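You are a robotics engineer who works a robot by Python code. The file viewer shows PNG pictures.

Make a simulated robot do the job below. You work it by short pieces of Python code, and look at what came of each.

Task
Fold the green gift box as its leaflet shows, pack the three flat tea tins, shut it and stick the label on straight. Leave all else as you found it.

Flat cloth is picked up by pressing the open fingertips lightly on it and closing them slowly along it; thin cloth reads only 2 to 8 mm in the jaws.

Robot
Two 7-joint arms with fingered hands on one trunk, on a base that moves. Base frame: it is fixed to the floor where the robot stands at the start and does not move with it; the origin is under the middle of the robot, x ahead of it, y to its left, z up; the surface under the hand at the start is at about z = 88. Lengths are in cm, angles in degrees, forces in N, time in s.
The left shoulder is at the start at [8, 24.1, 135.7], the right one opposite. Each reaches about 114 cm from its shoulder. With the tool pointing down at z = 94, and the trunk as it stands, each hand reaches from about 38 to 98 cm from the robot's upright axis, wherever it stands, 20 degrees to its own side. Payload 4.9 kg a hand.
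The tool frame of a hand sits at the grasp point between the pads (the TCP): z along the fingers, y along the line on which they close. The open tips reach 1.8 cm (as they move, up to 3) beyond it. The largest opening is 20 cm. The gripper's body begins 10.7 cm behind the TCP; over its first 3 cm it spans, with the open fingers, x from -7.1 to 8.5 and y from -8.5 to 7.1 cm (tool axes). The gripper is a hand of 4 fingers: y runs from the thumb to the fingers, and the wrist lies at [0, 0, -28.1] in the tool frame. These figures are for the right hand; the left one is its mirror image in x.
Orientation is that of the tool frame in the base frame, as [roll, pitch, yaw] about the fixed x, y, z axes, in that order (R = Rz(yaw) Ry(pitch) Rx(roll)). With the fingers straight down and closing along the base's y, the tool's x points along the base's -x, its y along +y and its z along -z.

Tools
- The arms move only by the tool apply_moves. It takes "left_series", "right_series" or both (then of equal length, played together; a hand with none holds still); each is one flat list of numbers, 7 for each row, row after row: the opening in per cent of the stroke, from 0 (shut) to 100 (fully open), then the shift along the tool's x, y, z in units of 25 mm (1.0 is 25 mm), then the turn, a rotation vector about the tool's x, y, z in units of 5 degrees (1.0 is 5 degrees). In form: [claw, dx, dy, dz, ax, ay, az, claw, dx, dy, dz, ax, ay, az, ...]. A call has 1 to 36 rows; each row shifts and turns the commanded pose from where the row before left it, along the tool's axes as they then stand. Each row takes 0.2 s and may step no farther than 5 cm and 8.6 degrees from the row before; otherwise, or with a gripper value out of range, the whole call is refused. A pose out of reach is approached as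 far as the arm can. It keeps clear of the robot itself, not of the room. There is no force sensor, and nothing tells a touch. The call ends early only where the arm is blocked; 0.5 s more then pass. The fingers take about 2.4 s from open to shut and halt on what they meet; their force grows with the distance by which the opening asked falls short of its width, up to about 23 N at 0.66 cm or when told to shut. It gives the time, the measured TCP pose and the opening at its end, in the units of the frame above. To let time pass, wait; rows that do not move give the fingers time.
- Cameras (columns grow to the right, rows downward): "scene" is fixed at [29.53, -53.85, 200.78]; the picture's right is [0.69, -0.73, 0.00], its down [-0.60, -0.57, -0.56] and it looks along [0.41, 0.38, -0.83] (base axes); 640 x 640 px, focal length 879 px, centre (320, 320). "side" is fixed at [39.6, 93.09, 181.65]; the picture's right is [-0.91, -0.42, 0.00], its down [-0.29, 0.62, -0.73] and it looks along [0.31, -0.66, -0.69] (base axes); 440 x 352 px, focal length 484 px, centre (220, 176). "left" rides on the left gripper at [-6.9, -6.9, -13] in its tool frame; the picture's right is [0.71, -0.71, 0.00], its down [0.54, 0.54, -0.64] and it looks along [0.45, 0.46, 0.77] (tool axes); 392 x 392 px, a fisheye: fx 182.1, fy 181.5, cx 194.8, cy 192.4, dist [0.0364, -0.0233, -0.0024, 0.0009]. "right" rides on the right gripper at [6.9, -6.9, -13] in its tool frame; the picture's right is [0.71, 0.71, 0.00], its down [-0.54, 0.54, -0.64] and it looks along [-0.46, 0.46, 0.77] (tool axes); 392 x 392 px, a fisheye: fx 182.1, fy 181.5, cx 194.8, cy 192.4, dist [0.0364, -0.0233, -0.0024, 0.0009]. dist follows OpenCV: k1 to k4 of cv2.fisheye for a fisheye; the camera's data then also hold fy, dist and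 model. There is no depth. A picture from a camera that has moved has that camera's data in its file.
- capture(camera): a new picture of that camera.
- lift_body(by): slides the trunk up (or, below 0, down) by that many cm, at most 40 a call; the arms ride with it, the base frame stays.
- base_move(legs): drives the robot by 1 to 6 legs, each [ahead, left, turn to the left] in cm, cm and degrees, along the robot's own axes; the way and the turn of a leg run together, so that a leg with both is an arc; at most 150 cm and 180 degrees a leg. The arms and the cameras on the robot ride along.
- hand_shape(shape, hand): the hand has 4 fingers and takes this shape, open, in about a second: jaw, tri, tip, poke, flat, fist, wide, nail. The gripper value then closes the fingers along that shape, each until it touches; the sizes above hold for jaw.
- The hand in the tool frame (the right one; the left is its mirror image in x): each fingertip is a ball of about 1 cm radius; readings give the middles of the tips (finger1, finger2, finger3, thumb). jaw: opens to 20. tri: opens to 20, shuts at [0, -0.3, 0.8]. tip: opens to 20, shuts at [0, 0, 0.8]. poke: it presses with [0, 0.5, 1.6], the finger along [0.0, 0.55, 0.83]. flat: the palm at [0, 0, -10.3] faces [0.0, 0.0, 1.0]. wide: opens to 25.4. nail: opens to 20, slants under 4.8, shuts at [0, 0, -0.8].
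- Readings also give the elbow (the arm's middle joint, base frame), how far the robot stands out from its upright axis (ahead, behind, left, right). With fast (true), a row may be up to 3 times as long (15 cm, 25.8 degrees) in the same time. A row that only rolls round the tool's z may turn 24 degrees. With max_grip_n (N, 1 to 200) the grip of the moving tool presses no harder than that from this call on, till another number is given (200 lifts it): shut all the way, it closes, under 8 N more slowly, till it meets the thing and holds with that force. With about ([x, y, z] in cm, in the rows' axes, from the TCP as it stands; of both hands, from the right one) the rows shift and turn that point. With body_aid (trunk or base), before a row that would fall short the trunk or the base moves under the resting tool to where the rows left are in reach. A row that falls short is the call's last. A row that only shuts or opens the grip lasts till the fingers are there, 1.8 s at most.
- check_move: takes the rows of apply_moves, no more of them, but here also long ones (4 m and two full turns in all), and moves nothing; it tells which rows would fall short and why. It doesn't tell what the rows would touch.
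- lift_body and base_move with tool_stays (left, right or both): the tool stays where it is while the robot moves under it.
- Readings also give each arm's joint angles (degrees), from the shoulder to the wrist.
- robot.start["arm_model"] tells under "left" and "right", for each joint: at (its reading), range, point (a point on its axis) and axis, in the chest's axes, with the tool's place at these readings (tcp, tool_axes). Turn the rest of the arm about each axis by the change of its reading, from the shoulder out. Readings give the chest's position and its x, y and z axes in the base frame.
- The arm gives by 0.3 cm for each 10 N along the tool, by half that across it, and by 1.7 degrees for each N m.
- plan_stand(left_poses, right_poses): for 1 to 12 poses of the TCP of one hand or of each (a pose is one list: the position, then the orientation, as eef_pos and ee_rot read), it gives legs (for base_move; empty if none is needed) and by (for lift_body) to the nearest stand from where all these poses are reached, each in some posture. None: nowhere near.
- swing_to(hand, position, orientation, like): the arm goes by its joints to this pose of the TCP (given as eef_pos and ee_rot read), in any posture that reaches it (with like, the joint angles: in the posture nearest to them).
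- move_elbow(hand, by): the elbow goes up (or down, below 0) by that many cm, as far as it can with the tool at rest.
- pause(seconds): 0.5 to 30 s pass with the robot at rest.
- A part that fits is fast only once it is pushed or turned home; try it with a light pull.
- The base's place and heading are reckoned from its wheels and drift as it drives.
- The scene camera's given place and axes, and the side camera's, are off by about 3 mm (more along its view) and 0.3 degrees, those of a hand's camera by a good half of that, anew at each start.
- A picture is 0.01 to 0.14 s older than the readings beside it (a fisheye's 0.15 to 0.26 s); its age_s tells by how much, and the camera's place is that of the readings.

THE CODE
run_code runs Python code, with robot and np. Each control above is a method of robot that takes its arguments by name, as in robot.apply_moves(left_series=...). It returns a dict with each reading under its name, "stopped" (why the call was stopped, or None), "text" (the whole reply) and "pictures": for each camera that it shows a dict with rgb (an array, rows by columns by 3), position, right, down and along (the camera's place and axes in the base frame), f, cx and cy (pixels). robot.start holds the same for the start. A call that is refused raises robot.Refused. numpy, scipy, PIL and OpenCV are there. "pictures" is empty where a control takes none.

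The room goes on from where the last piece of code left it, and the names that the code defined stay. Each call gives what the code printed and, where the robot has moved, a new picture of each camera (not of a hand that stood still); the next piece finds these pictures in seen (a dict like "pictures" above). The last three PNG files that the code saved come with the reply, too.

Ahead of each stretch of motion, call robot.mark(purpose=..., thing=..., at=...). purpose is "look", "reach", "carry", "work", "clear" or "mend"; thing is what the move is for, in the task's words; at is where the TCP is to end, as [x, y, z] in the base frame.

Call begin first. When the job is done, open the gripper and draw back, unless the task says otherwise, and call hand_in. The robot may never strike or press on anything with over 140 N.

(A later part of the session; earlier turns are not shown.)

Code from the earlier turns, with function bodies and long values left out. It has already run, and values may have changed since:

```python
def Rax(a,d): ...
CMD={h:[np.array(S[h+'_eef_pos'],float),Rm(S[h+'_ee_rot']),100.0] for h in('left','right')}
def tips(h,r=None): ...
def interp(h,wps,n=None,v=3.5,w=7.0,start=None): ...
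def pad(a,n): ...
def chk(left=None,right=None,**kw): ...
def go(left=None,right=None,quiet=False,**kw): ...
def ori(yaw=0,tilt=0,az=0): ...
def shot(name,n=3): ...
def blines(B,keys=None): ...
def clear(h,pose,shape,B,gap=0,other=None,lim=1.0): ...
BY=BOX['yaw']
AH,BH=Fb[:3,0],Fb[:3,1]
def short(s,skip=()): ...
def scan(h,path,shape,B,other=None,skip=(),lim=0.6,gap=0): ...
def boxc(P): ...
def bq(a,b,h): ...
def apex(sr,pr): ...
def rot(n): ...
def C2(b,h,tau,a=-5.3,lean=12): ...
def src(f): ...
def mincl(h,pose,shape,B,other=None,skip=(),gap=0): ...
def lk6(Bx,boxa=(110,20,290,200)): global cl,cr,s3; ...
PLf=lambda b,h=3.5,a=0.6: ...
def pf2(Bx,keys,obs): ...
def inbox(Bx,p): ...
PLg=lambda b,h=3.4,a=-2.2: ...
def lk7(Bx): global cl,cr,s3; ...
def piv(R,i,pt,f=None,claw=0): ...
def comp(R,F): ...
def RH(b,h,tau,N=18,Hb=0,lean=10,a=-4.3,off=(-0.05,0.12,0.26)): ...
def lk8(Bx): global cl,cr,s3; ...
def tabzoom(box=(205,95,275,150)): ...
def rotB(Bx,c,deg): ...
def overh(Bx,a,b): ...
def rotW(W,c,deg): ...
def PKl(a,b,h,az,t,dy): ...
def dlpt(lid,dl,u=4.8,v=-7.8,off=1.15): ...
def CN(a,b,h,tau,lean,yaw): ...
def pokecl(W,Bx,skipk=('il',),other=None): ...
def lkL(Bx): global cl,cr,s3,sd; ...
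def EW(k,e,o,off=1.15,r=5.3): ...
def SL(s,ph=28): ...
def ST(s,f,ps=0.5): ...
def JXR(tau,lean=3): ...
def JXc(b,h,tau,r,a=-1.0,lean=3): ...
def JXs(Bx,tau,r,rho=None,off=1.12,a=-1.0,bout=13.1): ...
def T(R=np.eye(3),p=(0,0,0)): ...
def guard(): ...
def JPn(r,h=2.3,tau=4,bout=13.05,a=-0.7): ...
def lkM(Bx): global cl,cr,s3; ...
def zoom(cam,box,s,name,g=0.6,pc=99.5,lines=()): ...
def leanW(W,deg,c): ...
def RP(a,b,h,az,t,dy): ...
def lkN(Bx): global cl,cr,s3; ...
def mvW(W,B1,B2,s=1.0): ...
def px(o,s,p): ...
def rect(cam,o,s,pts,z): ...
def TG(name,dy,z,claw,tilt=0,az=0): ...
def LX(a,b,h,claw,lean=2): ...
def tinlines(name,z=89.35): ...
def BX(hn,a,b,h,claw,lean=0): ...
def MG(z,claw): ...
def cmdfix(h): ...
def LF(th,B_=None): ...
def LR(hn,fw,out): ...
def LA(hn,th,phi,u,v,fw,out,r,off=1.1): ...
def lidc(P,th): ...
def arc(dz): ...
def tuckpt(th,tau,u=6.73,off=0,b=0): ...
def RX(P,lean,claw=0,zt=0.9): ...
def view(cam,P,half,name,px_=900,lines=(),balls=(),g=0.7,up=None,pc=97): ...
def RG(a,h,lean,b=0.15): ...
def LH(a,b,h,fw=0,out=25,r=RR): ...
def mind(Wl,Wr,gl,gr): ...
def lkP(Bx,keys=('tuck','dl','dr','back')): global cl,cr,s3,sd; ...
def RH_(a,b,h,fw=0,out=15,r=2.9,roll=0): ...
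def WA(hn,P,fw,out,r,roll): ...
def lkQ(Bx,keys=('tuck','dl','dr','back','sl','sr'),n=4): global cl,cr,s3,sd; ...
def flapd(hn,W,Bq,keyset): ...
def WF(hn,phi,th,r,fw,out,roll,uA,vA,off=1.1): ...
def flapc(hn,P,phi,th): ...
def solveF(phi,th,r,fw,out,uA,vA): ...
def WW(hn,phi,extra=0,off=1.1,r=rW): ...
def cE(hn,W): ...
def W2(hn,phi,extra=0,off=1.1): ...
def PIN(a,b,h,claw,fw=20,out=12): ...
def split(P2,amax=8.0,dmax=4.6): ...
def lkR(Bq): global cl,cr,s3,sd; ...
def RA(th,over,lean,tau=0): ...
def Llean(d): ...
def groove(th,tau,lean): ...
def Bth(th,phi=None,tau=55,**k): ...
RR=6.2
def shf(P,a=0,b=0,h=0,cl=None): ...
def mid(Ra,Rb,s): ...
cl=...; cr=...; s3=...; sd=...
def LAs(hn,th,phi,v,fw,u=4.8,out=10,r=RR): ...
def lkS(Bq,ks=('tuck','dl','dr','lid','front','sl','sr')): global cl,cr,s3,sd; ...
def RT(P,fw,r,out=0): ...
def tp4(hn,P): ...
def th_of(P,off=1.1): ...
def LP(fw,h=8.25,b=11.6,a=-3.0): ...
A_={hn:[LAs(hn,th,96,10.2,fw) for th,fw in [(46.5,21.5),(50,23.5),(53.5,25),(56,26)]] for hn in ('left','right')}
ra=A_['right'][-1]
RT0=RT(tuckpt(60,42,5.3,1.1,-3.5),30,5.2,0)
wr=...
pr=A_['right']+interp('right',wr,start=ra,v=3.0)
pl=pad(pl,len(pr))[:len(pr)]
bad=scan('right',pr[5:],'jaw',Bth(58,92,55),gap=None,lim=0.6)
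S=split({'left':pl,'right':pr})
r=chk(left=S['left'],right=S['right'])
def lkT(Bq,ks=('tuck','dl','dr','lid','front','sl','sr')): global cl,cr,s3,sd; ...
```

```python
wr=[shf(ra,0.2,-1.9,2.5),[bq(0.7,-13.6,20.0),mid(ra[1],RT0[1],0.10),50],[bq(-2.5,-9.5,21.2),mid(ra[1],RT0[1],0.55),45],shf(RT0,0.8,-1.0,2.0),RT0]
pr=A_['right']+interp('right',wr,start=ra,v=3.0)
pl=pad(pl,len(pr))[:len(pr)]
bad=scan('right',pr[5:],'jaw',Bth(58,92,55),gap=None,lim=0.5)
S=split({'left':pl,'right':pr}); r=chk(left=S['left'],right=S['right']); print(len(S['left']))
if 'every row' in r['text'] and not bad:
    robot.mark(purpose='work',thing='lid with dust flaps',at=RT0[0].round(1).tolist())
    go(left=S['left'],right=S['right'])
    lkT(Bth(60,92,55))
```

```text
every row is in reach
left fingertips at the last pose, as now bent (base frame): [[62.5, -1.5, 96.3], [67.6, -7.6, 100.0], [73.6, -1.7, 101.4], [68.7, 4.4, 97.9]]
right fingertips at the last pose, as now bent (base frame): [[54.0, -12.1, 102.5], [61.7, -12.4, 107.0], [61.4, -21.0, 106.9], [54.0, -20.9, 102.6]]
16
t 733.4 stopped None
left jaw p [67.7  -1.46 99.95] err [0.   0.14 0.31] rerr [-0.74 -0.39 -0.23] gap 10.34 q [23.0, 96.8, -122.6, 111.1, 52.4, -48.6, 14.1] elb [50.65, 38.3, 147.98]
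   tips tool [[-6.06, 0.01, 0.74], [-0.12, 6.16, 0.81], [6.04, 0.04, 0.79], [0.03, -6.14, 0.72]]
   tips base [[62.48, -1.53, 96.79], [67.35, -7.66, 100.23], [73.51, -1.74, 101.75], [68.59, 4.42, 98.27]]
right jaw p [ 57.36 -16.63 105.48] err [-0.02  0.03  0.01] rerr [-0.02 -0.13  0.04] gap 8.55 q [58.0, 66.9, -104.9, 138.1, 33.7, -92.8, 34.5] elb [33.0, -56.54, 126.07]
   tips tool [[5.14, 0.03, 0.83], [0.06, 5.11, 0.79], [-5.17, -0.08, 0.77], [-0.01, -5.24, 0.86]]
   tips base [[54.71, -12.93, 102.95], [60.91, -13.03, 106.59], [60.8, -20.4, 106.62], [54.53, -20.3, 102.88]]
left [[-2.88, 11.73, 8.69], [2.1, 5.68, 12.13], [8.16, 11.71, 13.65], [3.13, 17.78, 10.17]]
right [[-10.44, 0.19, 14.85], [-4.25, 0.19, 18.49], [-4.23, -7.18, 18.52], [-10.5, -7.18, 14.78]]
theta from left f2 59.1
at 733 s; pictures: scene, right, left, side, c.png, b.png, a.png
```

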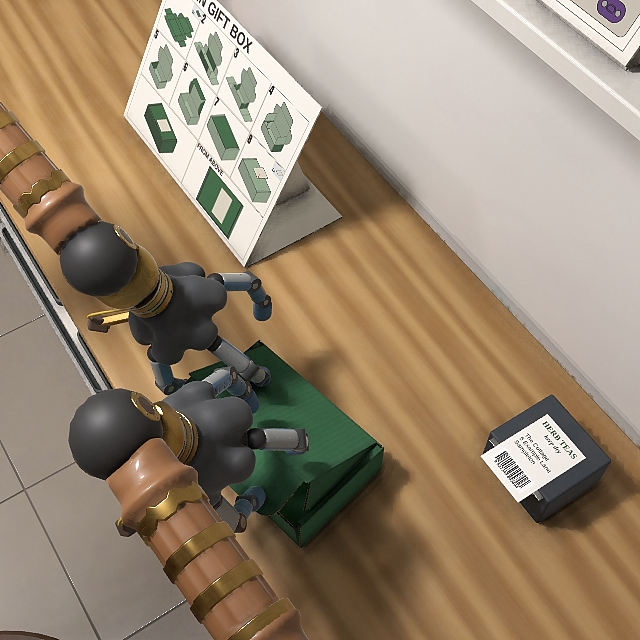

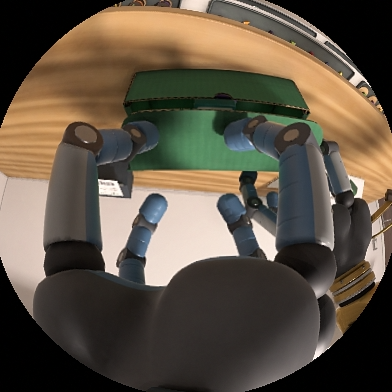

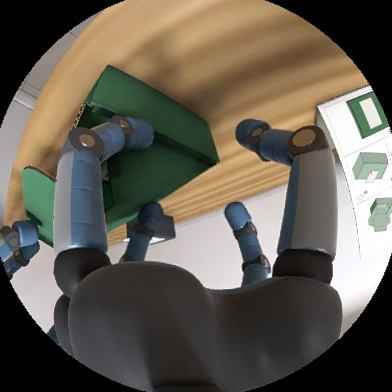

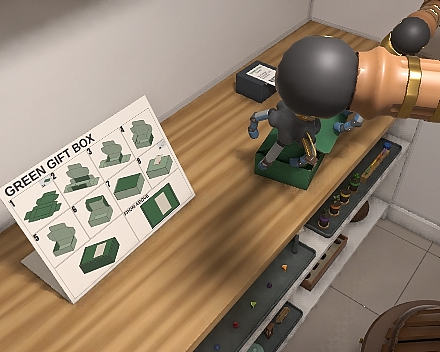

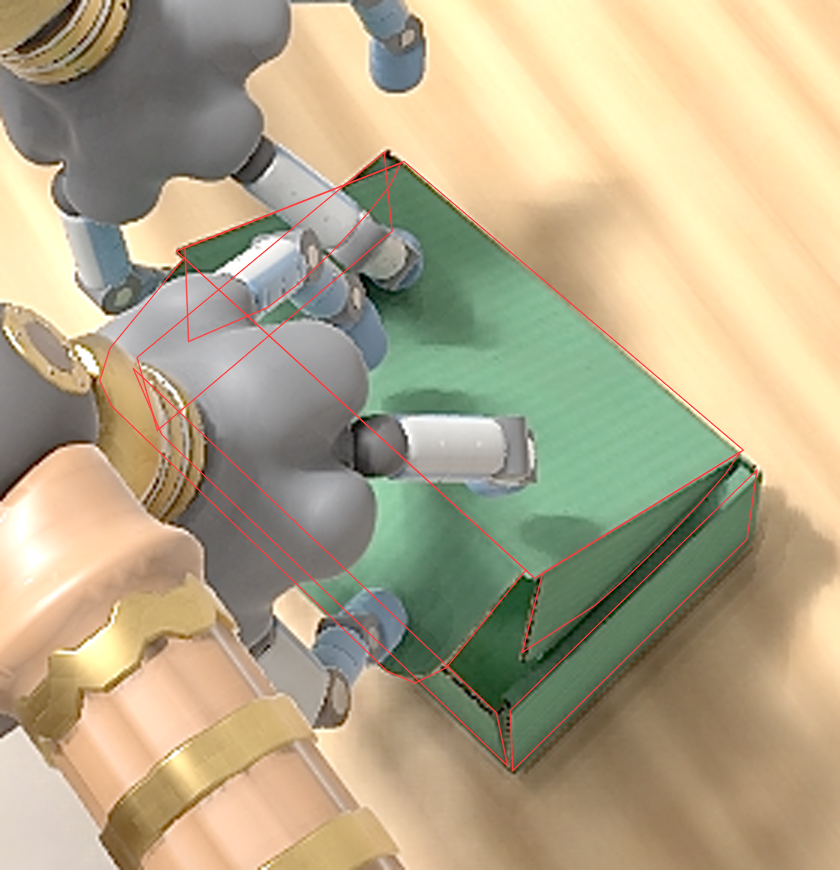

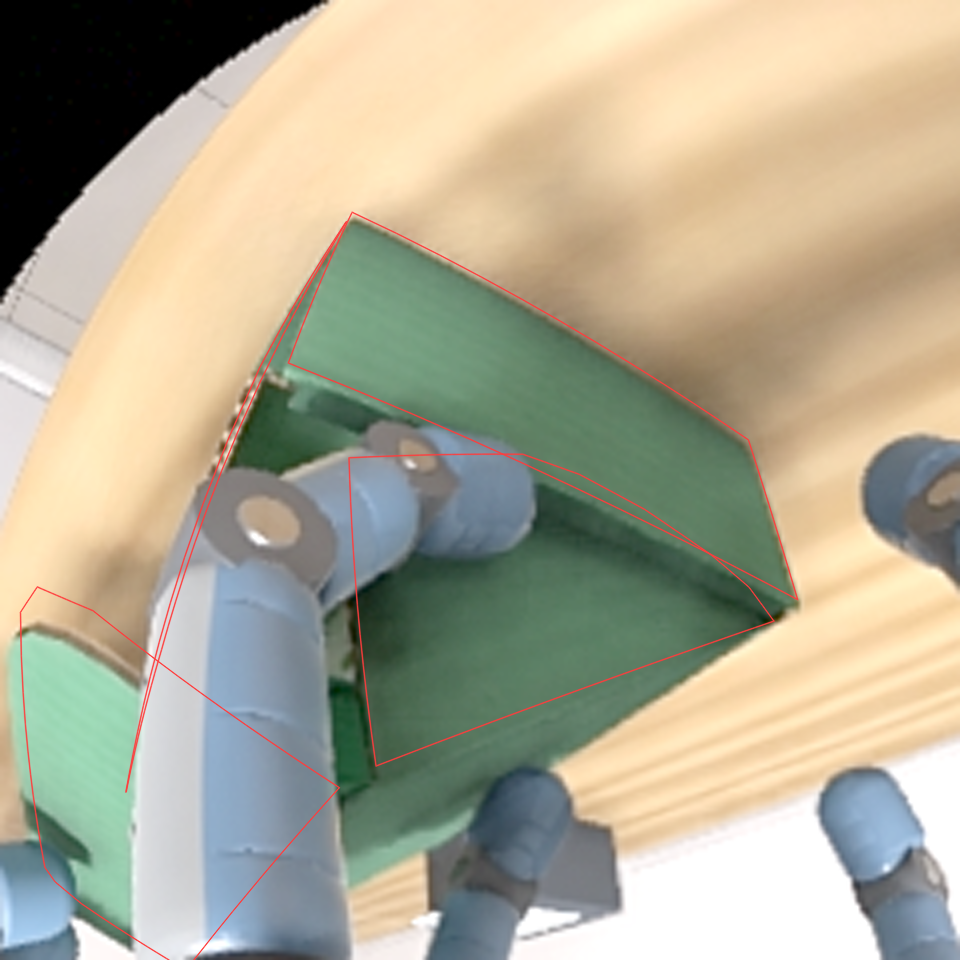

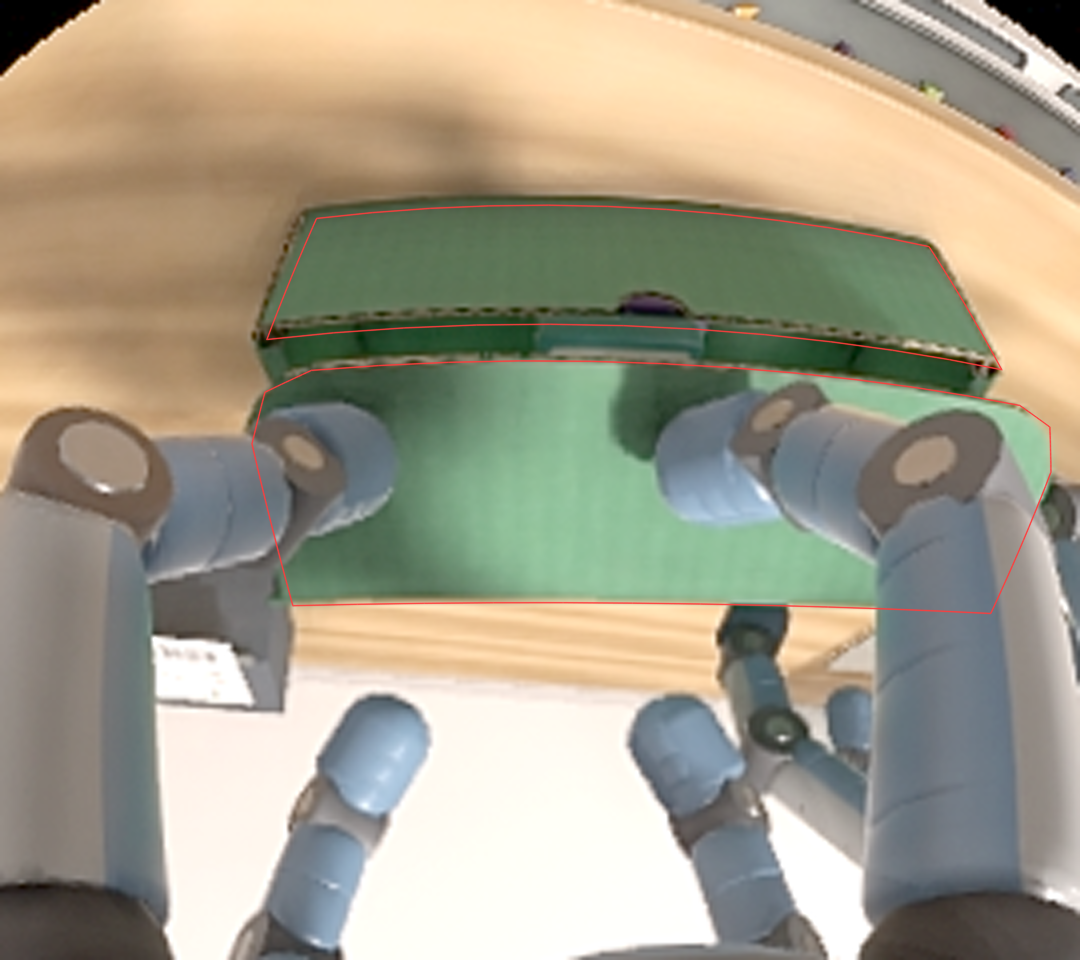

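```python
pr=[RT(tuckpt(60,tau,u,1.1,-3.3),30,5.2,0) for tau,u in [(50,5.3),(58,5.2),(66,5.0),(74,4.8),(82,4.55),(90,4.3),(96,4.05),(101,3.85),(104,3.7)]]
r=chk(right=pr)
if 'every row' in r['text']:
    robot.mark(purpose='work',thing='front tuck of the lid',at=pr[-1][0].round(1).tolist())
    go(right=pr)
    lkT(Bth(60,92,104))
```

```text
every row is in reach
right fingertips at the last pose, as now bent (base frame): [[58.1, -12.9, 99.7], [64.3, -13.0, 103.3], [64.2, -20.2, 103.3], [57.9, -20.1, 99.7]]
t 735.7 stopped None
right jaw p [ 60.69 -16.54 102.2 ] err [-0.03 -0.02 -0.04] rerr [-0.06  0.08  0.37] gap 8.54 q [56.9, 66.0, -106.3, 131.6, 32.2, -87.8, 32.1] elb [33.45, -55.85, 125.84]
   tips tool [[5.31, -0.09, 0.82], [0.06, 5.11, 0.79], [-5.17, -0.08, 0.77], [-0.01, -5.24, 0.86]]
   tips base [[57.83, -12.82, 99.58], [64.22, -12.92, 103.29], [64.15, -20.29, 103.33], [57.87, -20.22, 99.61]]
left [[-2.86, 11.74, 8.72], [2.26, 5.75, 12.23], [8.18, 11.72, 13.68], [3.15, 17.79, 10.2]]
right [[-7.33, 0.35, 11.48], [-0.94, 0.36, 15.19], [-0.88, -7.01, 15.23], [-7.16, -7.05, 11.51]]
theta from left f2 57.8
at 736 s; pictures: scene, right, side, c.png, b.png, a.png
```

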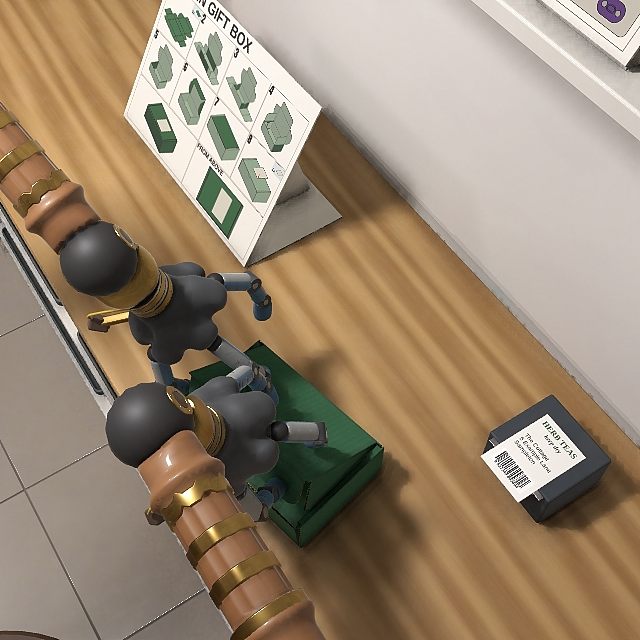

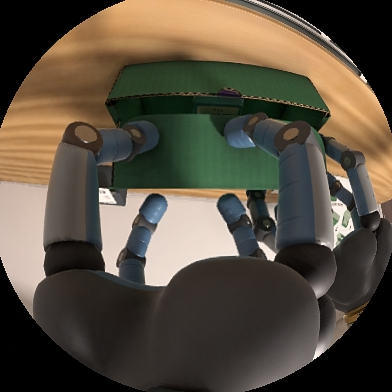

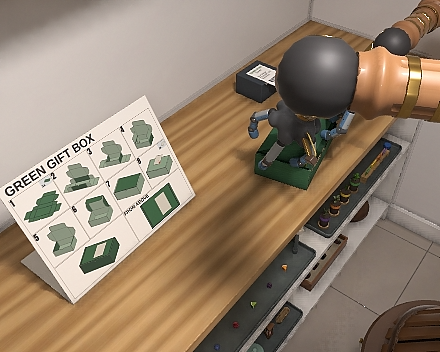

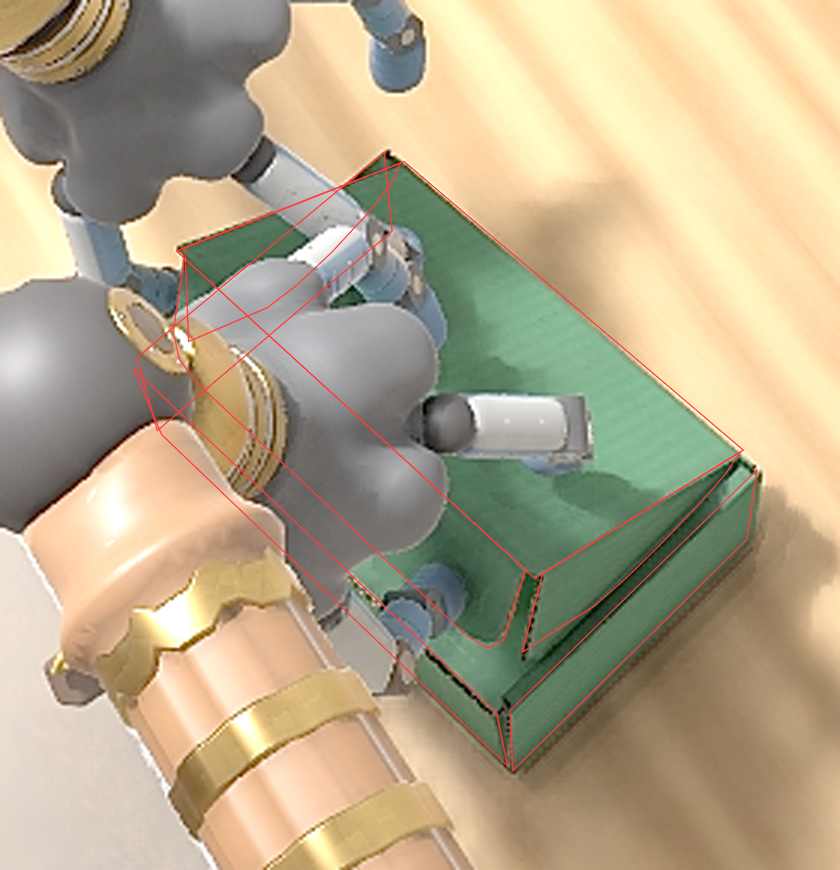

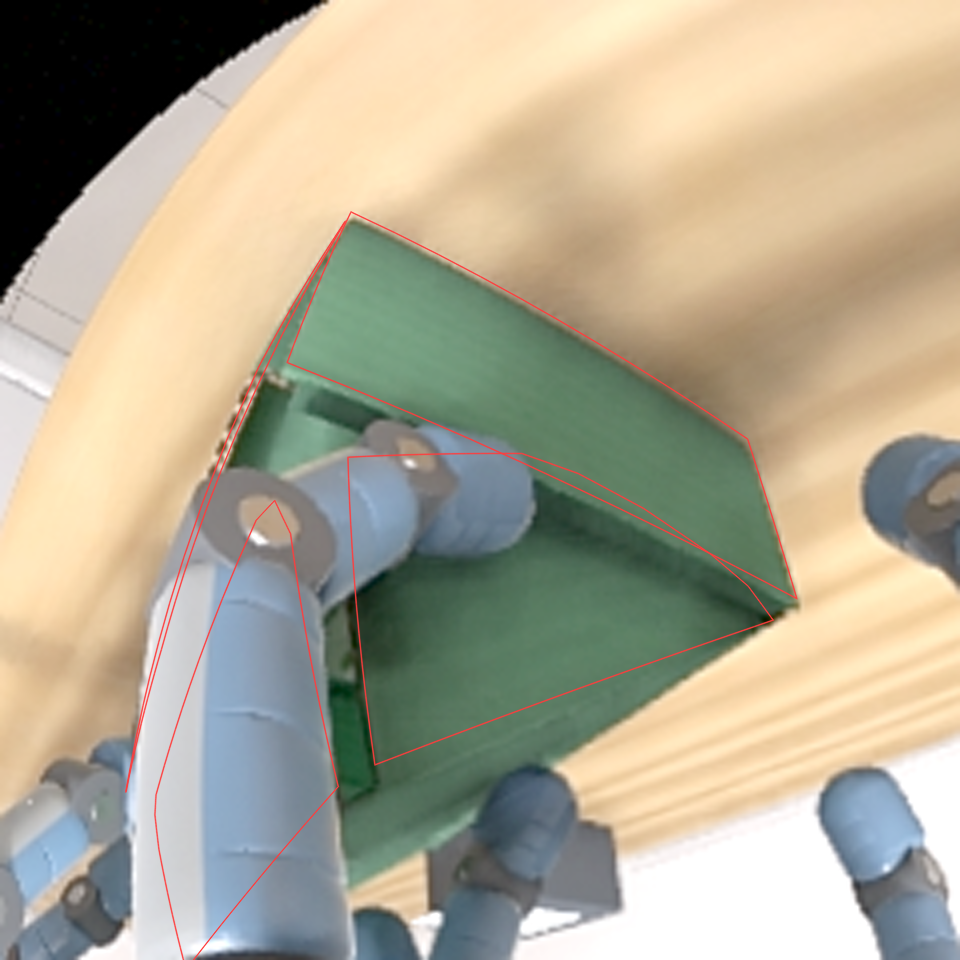

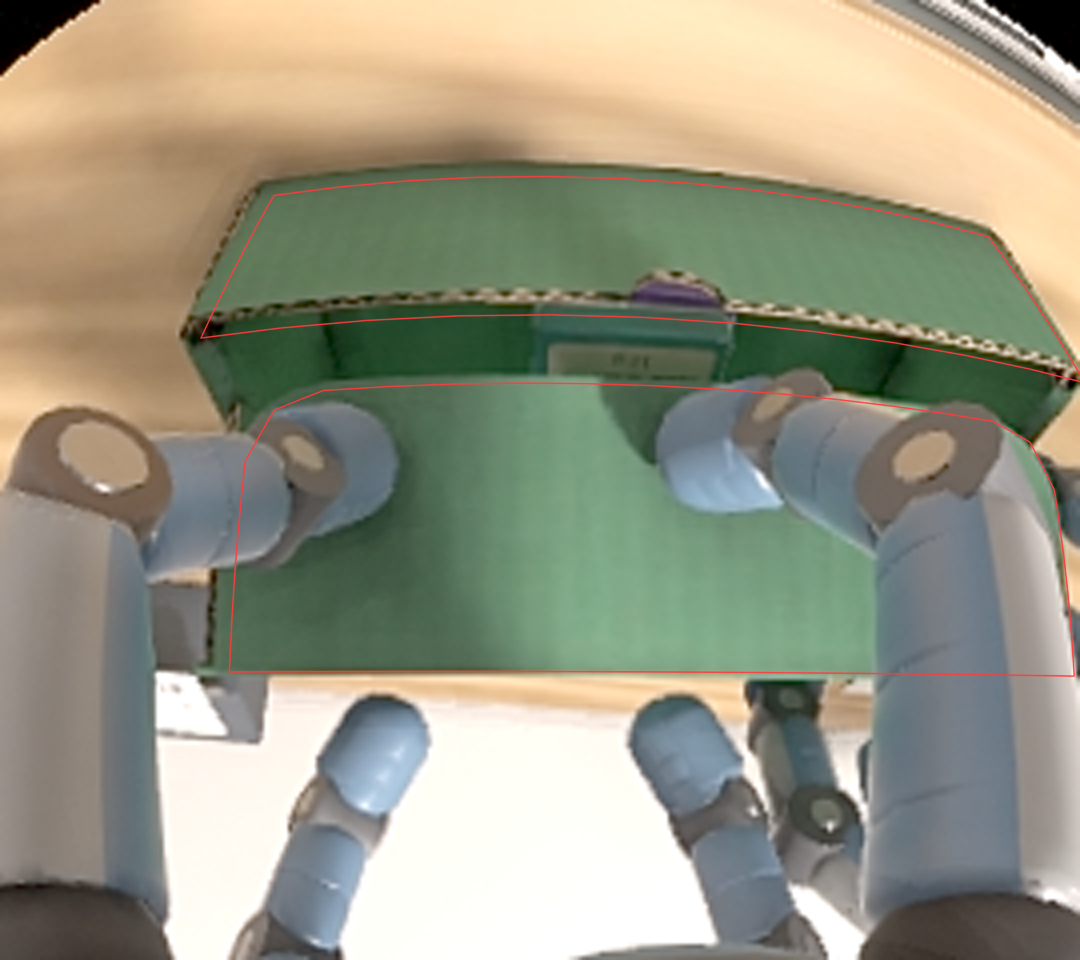

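```python
steps=[(61.5,104,3.65,21),(63.2,104,3.6,17.5),(65,104,3.55,14),(66.8,103.5,3.5,11.5),(68.4,103,3.45,9),(70,102,3.4,7)]
pl=[LP(fw,8.33,11.62) for th,tau,u,fw in steps]
pr=[RT(tuckpt(th,tau,u,1.1,-3.3),30-(th-60)*0.4,5.2,0) for th,tau,u,fw in steps]
print([round(float(mind(a,b,a[2]*.2,b[2]*.2)[0]),1) for a,b in zip(pl,pr)])
r=chk(left=pl,right=pr)
if 'every row' in r['text']:
    robot.mark(purpose='work',thing='lid and its front tuck',at=pr[-1][0].round(1).tolist())
    go(left=pl,right=pr)
    lkT(Bth(70,92,102))
```

```text
[2.0, 2.3, 2.5, 2.8, 3.0, 3.1]
every row is in reach
left fingertips at the last pose, as now bent (base frame): [[62.6, -1.5, 96.4], [68.3, -7.6, 98.3], [74.6, -1.7, 98.0], [68.9, 4.5, 96.1]]
right fingertips at the last pose, as now bent (base frame): [[57.3, -12.8, 97.2], [64.0, -13.0, 100.5], [63.8, -20.2, 100.5], [57.3, -20.1, 97.4]]
t 737.4 stopped None
left jaw p [68.72 -1.37 98.42] err [0.31 0.23 0.45] rerr [-1.4  -0.38 -0.08] gap 10.44 q [20.8, 96.7, -121.8, 97.6, 87.7, -44.7, -14.5] elb [51.18, 36.7, 147.76]
   tips tool [[-6.42, -0.07, 0.93], [-0.13, 6.32, 0.74], [6.04, 0.04, 0.79], [0.03, -6.14, 0.72]]
   tips base [[62.47, -1.39, 96.68], [68.42, -7.71, 98.92], [74.8, -1.66, 98.44], [69.09, 4.5, 96.52]]
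right jaw p [ 60.17 -16.51  99.66] err [-0.13  0.01 -0.04] rerr [0.13 0.4  0.18] gap 8.44 q [56.4, 65.3, -107.0, 128.7, 35.3, -86.8, 31.2] elb [33.64, -55.09, 125.03]
   tips tool [[5.23, 0.02, 0.78], [0.06, 5.11, 0.79], [-5.17, -0.08, 0.77], [-0.03, -5.14, 0.79]]
   tips base [[57.24, -12.75, 97.37], [63.78, -12.91, 100.5], [63.7, -20.27, 100.51], [57.2, -20.12, 97.38]]
left [[-2.89, 11.86, 8.58], [3.18, 5.65, 10.82], [9.45, 11.81, 10.34], [3.63, 17.87, 8.42]]
right [[-7.92, 0.41, 9.27], [-1.37, 0.37, 12.4], [-1.33, -7.0, 12.41], [-7.83, -6.96, 9.28]]
theta from left f2 64.6
at 737 s; pictures: scene, right, left, side, c.png, b.png, a.png
```

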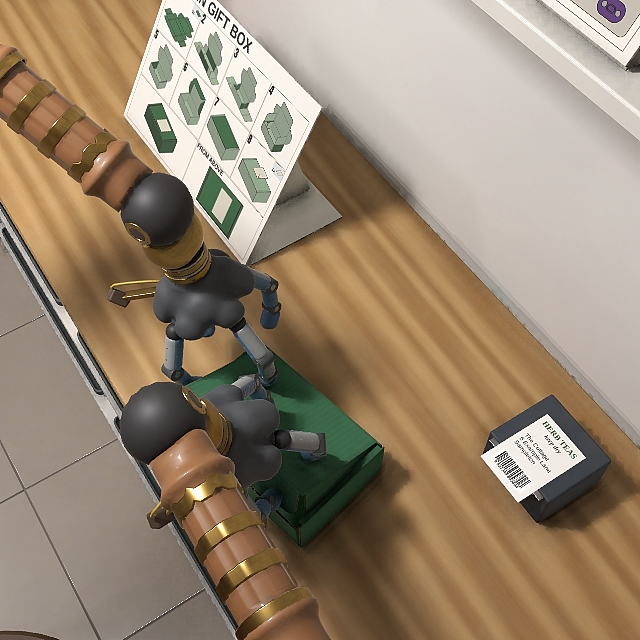

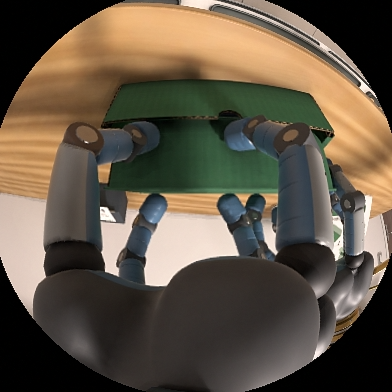

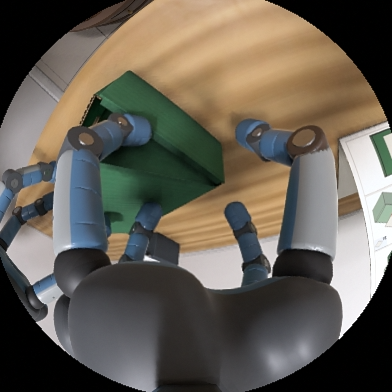

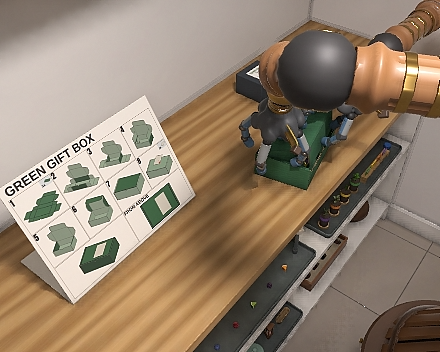

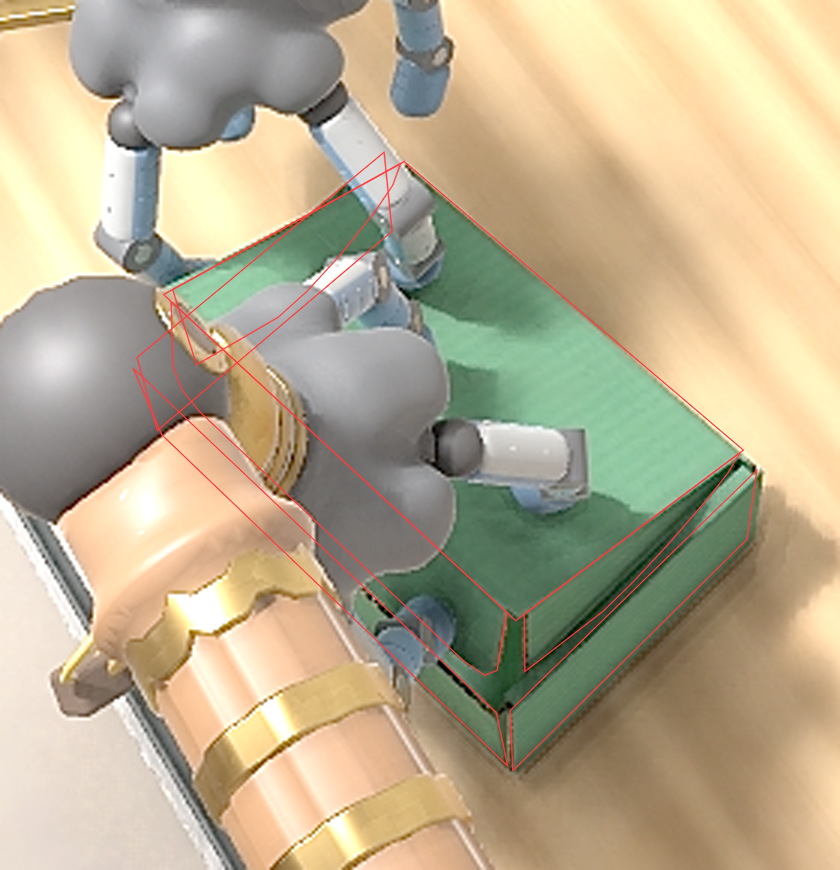

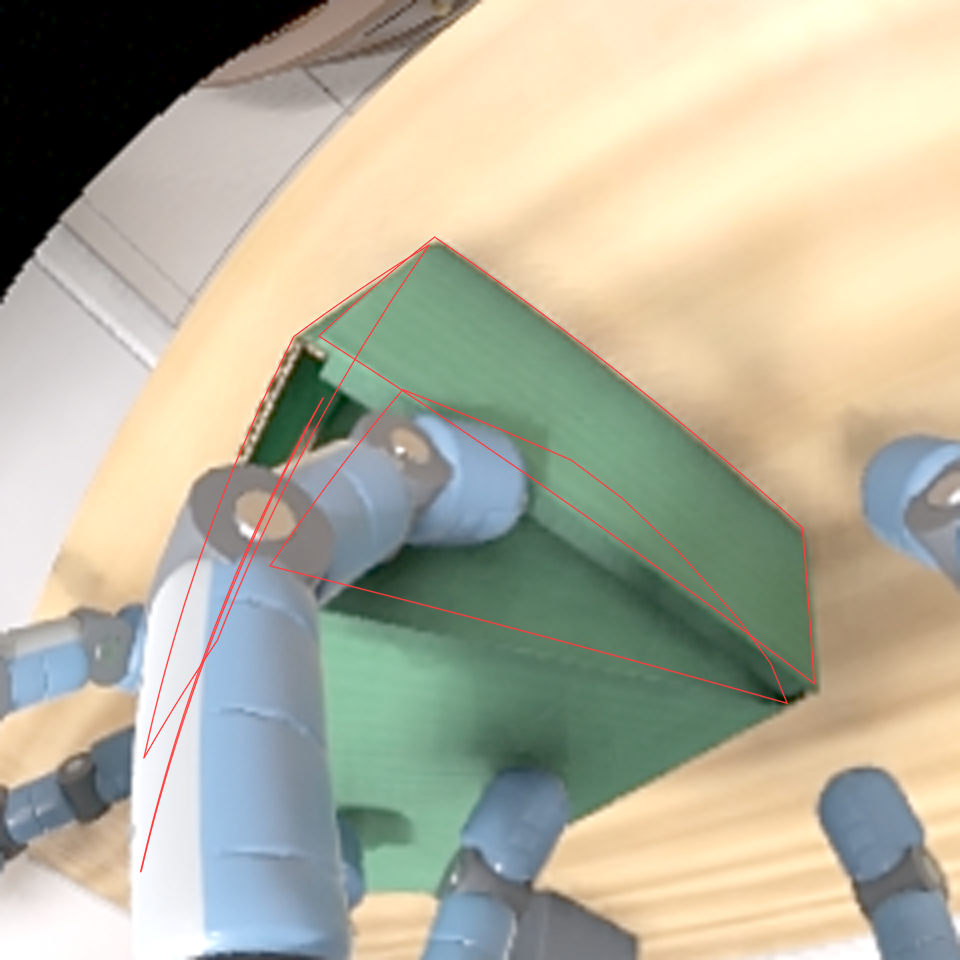

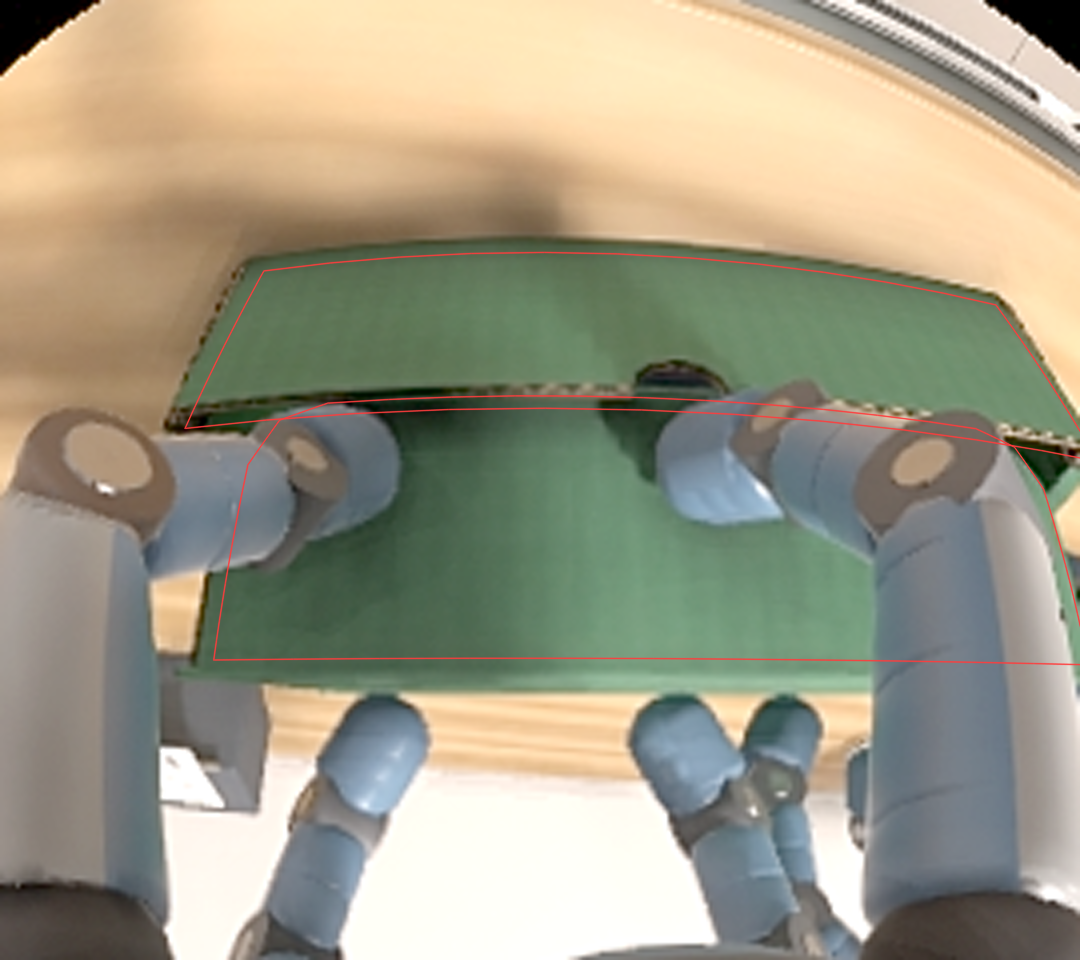

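```python
s3=shot('scene',8); cr=shot('right',8); cl=shot('left',8)
zoom(s3,(245,475,330,555),11,'c.png',pc=97)
zoom(cl,(65,80,135,150),13,'b.png',pc=70)
zoom(cr,(90,95,345,150),4.5,'a.png',pc=90)
```

```text
at 737 s; pictures: c.png, b.png, a.png
```

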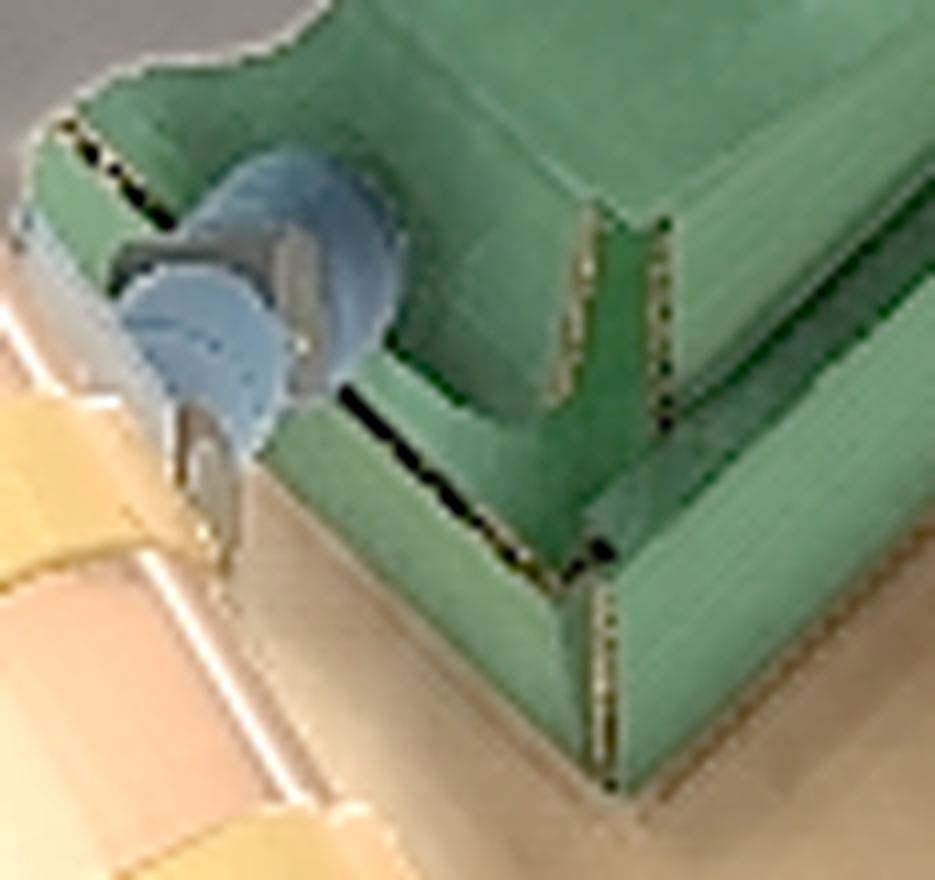

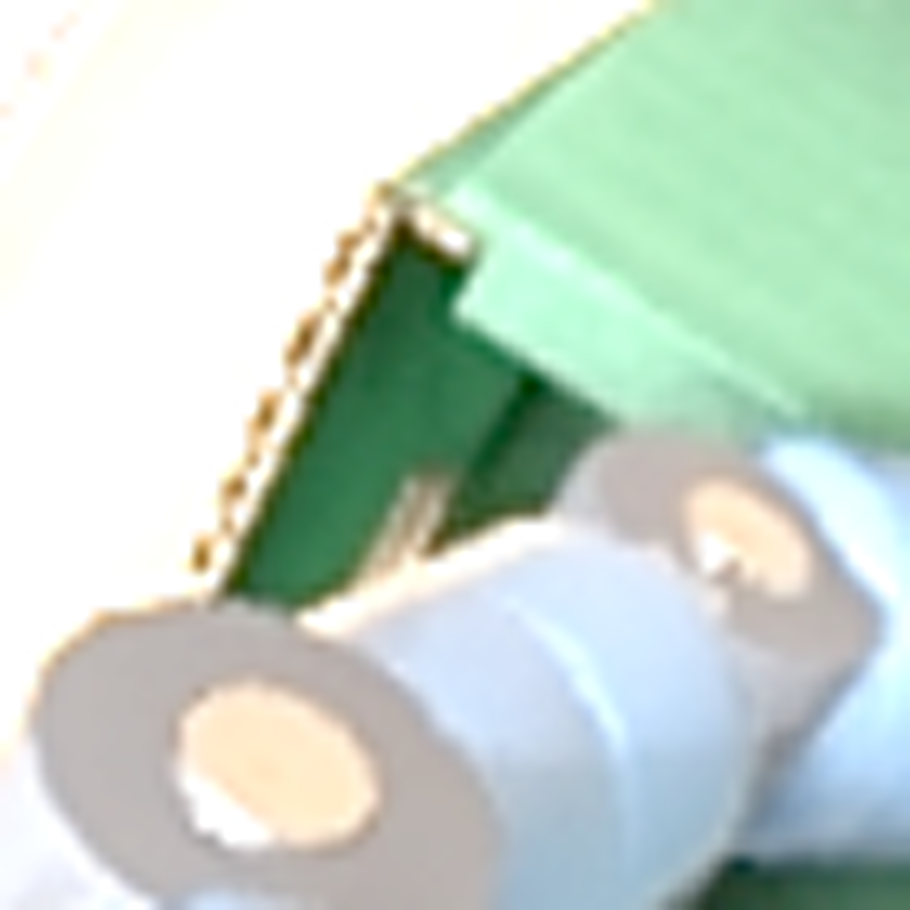

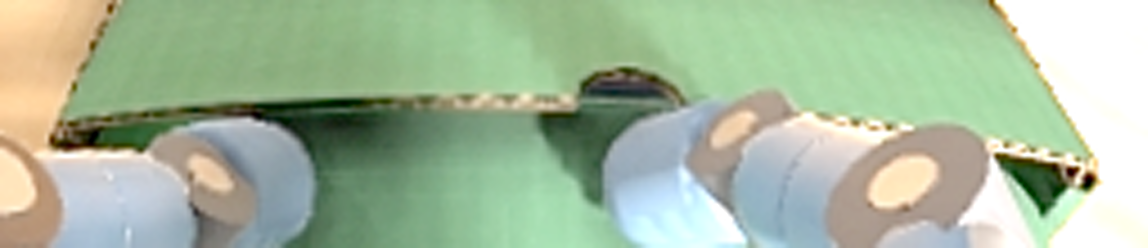

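```python
def RB(a,h,fw,b=-3.3,r=5.2):
    """right hand, X config; (a,b,h) = middle of the two rear fingertips"""
    R=Rax(BH,-fw)@ori(BY-45)
    return [bq(a,b,h)-R@np.array([-r/2,r/2,0.8]),R,(r-1)*10]
print(boxc(CMD['right'][0]),boxc(RB(-1.2,12.5,26)[0]))
pr=[RB(a,h,fw) for a,h,fw in [(-1.6,12.3,25),(-2.3,12.1,24),(-3.0,11.85,23),(-3.5,11.45,22),(-3.7,11.0,21),(-3.8,10.6,20)]]
for P in pr: print([boxc(p).round(1).tolist() for p in tp4('right',P)][:2], round(float(mind(CMD['left'],P,10.4,8.4)[0]),1))
r=chk(right=pr)
if 'every row' in r['text']:
    robot.mark(purpose='work',thing='lid',at=pr[-1][0].round(1).tolist())
    go(right=pr)
    lkT(Bth(80,90,92))
```

```text
[-4.8 -3.3 11.6] [-4.86 -3.3  11.61]
[[-8.3, 0.4, 9.2], [-1.6, 0.4, 12.3]] 3.4
[[-9.0, 0.4, 9.1], [-2.3, 0.4, 12.1]] 3.9
[[-9.8, 0.4, 9.0], [-3.0, 0.4, 11.8]] 4.3
[[-10.3, 0.4, 8.7], [-3.5, 0.4, 11.5]] 4.6
[[-10.6, 0.4, 8.4], [-3.7, 0.4, 11.0]] 4.7
[[-10.7, 0.4, 8.1], [-3.8, 0.4, 10.6]] 4.6
every row is in reach
right fingertips at the last pose, as now bent (base frame): [[54.4, -12.7, 96.2], [61.3, -12.9, 98.7], [61.2, -20.1, 98.7], [54.4, -20.0, 96.2]]
t 739.1 stopped None
right jaw p [ 57.69 -16.48  98.31] err [ 0.13 -0.01  0.12] rerr [-0.04 -0.26  0.02] gap 8.44 q [56.7, 64.4, -107.3, 128.5, 39.8, -88.3, 30.5] elb [33.05, -55.04, 124.52]
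   tips tool [[5.23, 0.02, 0.78], [0.06, 5.18, 0.73], [-5.23, 0.0, 0.78], [-0.03, -5.14, 0.79]]
   tips base [[54.57, -12.72, 96.3], [61.4, -12.84, 98.88], [61.37, -20.24, 98.86], [54.51, -20.08, 96.32]]
left [[-2.99, 11.77, 8.61], [3.03, 5.7, 10.53], [9.14, 11.69, 10.09], [3.34, 17.82, 8.32]]
right [[-10.59, 0.4, 8.2], [-3.76, 0.4, 10.78], [-3.66, -7.01, 10.76], [-10.52, -6.97, 8.22]]
theta from left f2 67.9
at 739 s; pictures: scene, right, side, c.png, b.png, a.png
```

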